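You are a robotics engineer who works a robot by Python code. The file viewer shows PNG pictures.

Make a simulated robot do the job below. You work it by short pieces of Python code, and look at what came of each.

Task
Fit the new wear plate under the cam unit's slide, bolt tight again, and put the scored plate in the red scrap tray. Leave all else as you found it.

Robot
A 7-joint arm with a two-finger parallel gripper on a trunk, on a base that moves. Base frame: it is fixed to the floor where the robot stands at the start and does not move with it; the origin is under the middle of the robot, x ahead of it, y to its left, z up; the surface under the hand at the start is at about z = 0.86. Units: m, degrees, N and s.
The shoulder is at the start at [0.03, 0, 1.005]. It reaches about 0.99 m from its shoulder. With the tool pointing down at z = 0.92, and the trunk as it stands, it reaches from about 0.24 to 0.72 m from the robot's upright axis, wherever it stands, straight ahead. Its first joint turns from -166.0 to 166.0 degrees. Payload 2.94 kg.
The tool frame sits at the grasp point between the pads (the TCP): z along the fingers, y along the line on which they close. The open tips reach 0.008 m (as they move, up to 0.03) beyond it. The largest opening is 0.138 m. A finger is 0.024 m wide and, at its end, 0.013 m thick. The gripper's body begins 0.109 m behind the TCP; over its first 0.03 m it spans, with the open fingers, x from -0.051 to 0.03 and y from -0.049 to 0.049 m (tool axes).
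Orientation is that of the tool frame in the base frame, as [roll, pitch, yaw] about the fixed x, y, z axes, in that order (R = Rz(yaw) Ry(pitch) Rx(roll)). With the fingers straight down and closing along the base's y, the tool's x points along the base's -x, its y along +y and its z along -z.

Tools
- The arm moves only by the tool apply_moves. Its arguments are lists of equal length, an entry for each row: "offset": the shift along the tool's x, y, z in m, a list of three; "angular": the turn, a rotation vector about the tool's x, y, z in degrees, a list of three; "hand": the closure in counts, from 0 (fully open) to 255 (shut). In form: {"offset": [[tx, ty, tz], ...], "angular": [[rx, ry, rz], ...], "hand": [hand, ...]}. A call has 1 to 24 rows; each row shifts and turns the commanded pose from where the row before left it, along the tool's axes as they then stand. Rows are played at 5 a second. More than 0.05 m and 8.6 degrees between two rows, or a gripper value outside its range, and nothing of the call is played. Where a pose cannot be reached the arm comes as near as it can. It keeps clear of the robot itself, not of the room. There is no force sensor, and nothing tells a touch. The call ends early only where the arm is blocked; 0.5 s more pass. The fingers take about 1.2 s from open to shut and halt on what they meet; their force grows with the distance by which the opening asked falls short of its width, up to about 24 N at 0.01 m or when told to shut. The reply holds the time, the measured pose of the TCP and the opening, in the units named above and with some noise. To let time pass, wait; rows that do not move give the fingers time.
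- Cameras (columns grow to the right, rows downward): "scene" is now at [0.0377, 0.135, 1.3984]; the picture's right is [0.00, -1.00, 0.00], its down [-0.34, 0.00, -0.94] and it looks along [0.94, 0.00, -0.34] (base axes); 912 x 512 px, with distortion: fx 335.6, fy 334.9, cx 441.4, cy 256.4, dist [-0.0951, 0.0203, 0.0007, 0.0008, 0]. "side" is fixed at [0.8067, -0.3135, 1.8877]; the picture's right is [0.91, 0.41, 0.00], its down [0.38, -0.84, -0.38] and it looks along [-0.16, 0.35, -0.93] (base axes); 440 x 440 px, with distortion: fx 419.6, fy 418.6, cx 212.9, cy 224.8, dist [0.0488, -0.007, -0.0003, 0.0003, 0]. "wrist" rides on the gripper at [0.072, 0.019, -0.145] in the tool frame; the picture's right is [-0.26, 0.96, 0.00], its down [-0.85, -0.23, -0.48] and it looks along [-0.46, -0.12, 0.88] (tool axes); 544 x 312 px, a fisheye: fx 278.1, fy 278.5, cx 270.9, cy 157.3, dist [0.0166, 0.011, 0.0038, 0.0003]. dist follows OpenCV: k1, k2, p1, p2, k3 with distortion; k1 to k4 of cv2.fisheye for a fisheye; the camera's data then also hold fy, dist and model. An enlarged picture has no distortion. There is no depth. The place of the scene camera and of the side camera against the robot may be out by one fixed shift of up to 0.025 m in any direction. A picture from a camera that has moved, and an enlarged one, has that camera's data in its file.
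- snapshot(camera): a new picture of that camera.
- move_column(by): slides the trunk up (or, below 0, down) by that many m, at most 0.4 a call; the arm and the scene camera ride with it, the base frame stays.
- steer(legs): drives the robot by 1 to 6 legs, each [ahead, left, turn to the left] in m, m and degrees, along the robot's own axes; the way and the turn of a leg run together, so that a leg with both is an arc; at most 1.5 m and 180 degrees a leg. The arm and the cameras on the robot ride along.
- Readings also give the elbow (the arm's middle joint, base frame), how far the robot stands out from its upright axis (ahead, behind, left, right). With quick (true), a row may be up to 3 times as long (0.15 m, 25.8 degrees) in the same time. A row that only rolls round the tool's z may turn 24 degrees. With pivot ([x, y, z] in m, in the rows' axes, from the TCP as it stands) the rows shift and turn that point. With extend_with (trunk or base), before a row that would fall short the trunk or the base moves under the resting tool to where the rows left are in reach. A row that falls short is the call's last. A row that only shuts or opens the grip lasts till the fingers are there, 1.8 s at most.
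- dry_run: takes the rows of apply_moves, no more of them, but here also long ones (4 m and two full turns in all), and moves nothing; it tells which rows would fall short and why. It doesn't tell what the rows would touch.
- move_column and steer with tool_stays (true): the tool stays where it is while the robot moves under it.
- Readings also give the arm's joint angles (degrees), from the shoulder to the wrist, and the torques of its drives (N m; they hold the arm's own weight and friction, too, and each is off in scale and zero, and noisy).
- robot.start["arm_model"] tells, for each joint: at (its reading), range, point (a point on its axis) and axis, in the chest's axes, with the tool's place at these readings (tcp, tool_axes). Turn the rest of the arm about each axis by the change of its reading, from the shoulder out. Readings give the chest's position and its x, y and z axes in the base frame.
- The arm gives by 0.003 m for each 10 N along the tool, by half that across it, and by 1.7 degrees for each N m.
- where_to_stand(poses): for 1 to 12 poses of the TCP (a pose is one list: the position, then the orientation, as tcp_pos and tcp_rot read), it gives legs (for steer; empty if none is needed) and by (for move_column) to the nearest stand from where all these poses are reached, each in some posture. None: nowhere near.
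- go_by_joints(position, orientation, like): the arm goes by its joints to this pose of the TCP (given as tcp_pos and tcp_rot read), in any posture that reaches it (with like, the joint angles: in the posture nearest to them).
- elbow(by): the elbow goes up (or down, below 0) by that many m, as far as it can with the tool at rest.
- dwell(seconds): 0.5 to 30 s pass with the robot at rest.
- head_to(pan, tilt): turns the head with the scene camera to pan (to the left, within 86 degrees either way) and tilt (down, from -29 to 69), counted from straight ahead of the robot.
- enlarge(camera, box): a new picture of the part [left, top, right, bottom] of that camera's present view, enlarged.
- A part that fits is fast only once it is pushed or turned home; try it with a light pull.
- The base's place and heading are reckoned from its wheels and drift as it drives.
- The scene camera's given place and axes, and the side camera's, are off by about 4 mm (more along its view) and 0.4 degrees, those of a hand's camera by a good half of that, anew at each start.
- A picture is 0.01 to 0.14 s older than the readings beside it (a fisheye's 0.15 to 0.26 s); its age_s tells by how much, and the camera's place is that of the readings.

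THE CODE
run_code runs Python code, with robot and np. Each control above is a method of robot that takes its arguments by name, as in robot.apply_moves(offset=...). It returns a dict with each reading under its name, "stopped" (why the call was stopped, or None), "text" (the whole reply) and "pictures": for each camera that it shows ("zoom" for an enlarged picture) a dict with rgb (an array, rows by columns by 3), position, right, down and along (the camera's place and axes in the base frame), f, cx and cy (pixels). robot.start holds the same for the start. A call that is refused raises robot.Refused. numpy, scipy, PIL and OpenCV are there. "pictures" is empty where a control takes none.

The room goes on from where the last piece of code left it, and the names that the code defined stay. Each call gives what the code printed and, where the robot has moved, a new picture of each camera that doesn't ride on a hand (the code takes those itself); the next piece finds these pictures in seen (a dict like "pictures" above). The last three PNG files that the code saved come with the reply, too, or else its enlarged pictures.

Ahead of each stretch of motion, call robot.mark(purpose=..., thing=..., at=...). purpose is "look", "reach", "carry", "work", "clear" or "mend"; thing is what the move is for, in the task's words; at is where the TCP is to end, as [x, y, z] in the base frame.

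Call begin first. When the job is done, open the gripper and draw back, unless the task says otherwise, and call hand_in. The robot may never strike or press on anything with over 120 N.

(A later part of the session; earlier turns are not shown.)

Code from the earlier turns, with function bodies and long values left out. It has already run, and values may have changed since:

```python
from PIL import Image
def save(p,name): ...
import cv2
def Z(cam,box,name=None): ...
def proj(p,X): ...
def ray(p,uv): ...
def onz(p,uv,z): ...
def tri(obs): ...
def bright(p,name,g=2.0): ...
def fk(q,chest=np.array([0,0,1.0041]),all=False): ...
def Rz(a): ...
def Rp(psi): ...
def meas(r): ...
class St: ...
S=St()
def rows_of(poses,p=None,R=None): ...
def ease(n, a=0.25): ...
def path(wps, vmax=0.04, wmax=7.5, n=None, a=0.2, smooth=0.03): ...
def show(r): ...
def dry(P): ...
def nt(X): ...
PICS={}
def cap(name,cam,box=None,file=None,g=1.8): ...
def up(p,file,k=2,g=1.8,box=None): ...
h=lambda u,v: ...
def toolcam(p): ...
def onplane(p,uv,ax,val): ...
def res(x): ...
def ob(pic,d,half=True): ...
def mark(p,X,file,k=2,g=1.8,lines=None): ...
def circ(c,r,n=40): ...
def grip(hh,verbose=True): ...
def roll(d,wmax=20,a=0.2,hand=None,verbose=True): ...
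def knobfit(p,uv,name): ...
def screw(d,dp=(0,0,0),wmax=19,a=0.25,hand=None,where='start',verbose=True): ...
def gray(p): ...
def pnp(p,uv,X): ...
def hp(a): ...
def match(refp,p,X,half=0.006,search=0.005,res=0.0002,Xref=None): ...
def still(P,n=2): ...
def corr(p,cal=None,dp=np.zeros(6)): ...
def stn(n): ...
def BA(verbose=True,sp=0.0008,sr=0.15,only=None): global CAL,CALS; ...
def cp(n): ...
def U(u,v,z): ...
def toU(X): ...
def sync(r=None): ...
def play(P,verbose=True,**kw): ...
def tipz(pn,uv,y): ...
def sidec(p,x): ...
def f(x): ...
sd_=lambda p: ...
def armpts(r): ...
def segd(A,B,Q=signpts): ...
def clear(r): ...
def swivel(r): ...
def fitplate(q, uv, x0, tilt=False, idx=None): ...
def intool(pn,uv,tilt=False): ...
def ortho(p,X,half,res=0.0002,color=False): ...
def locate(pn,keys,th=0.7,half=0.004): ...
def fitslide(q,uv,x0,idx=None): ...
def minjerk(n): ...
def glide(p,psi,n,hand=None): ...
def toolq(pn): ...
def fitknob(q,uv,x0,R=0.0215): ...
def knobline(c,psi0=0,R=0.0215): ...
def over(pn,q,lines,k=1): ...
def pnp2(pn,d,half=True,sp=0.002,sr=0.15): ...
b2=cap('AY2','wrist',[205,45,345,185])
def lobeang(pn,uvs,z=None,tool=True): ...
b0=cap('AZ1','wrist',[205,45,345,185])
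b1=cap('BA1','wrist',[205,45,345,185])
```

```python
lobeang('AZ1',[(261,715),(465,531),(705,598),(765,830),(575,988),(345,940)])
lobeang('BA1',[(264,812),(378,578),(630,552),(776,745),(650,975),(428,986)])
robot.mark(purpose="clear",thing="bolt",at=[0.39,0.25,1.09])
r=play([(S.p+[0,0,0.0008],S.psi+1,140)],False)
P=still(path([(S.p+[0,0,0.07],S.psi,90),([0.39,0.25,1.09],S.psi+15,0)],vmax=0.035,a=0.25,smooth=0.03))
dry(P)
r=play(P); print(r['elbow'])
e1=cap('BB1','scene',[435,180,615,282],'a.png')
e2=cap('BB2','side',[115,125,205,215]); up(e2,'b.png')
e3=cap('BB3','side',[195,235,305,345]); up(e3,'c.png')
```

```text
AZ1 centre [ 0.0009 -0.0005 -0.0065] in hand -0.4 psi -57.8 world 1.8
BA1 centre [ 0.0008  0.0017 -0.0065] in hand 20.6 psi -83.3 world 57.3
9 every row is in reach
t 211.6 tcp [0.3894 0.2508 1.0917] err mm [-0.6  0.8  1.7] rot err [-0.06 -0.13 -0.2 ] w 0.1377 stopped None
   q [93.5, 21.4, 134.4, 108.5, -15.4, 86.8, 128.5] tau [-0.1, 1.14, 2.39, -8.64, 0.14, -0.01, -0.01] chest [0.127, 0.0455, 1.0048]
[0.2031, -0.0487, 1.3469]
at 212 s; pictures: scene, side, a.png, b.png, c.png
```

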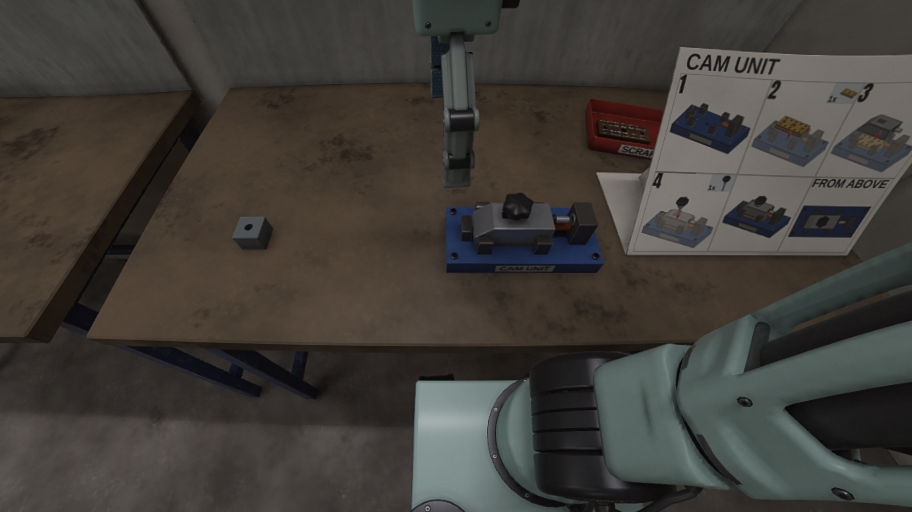

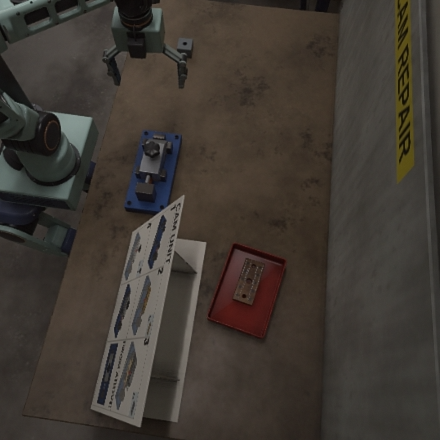

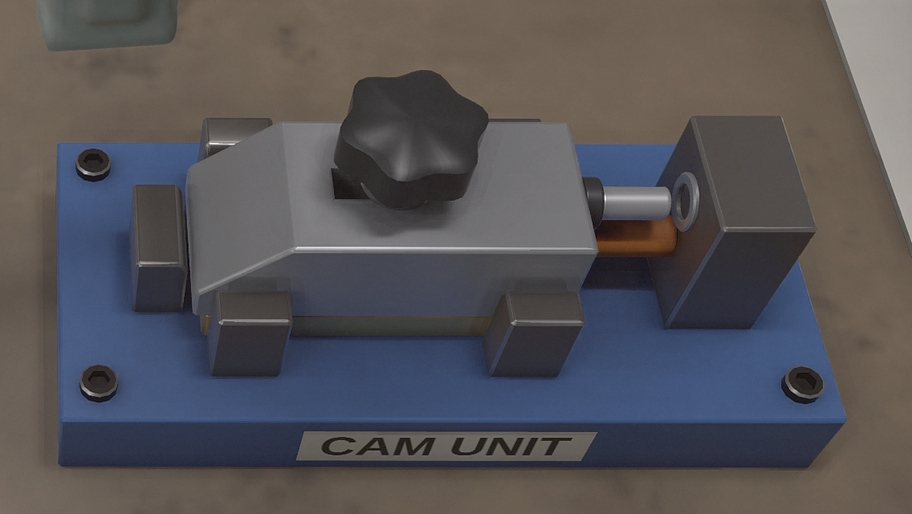

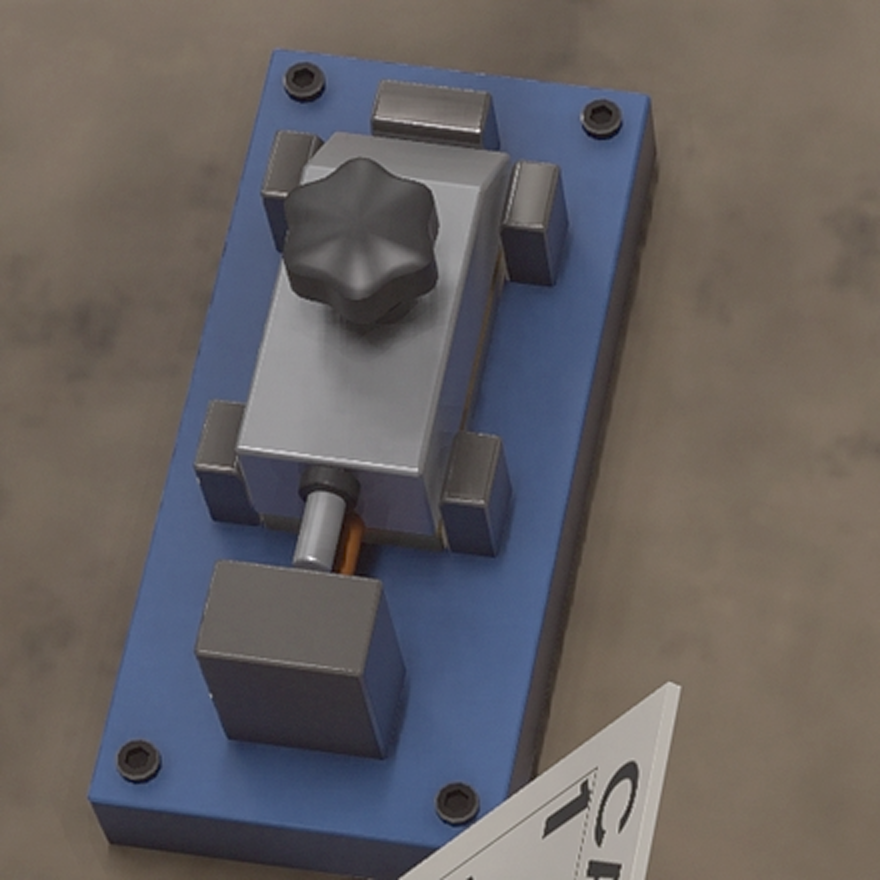

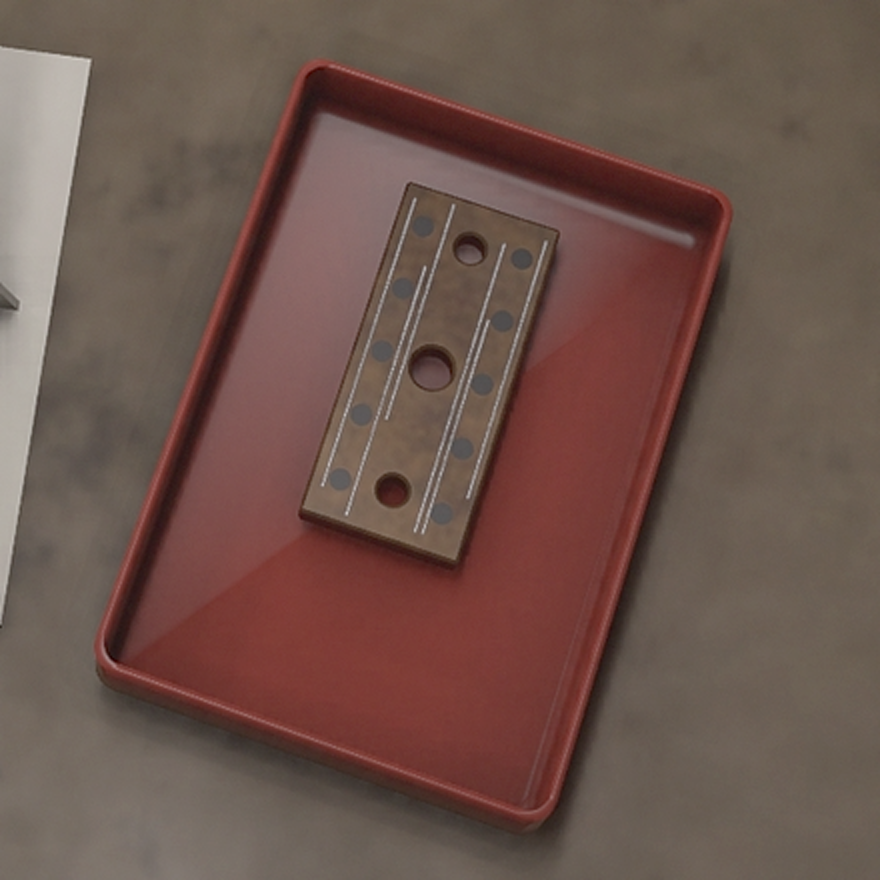

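Request:
hand_in()

```text
Handed in.
```

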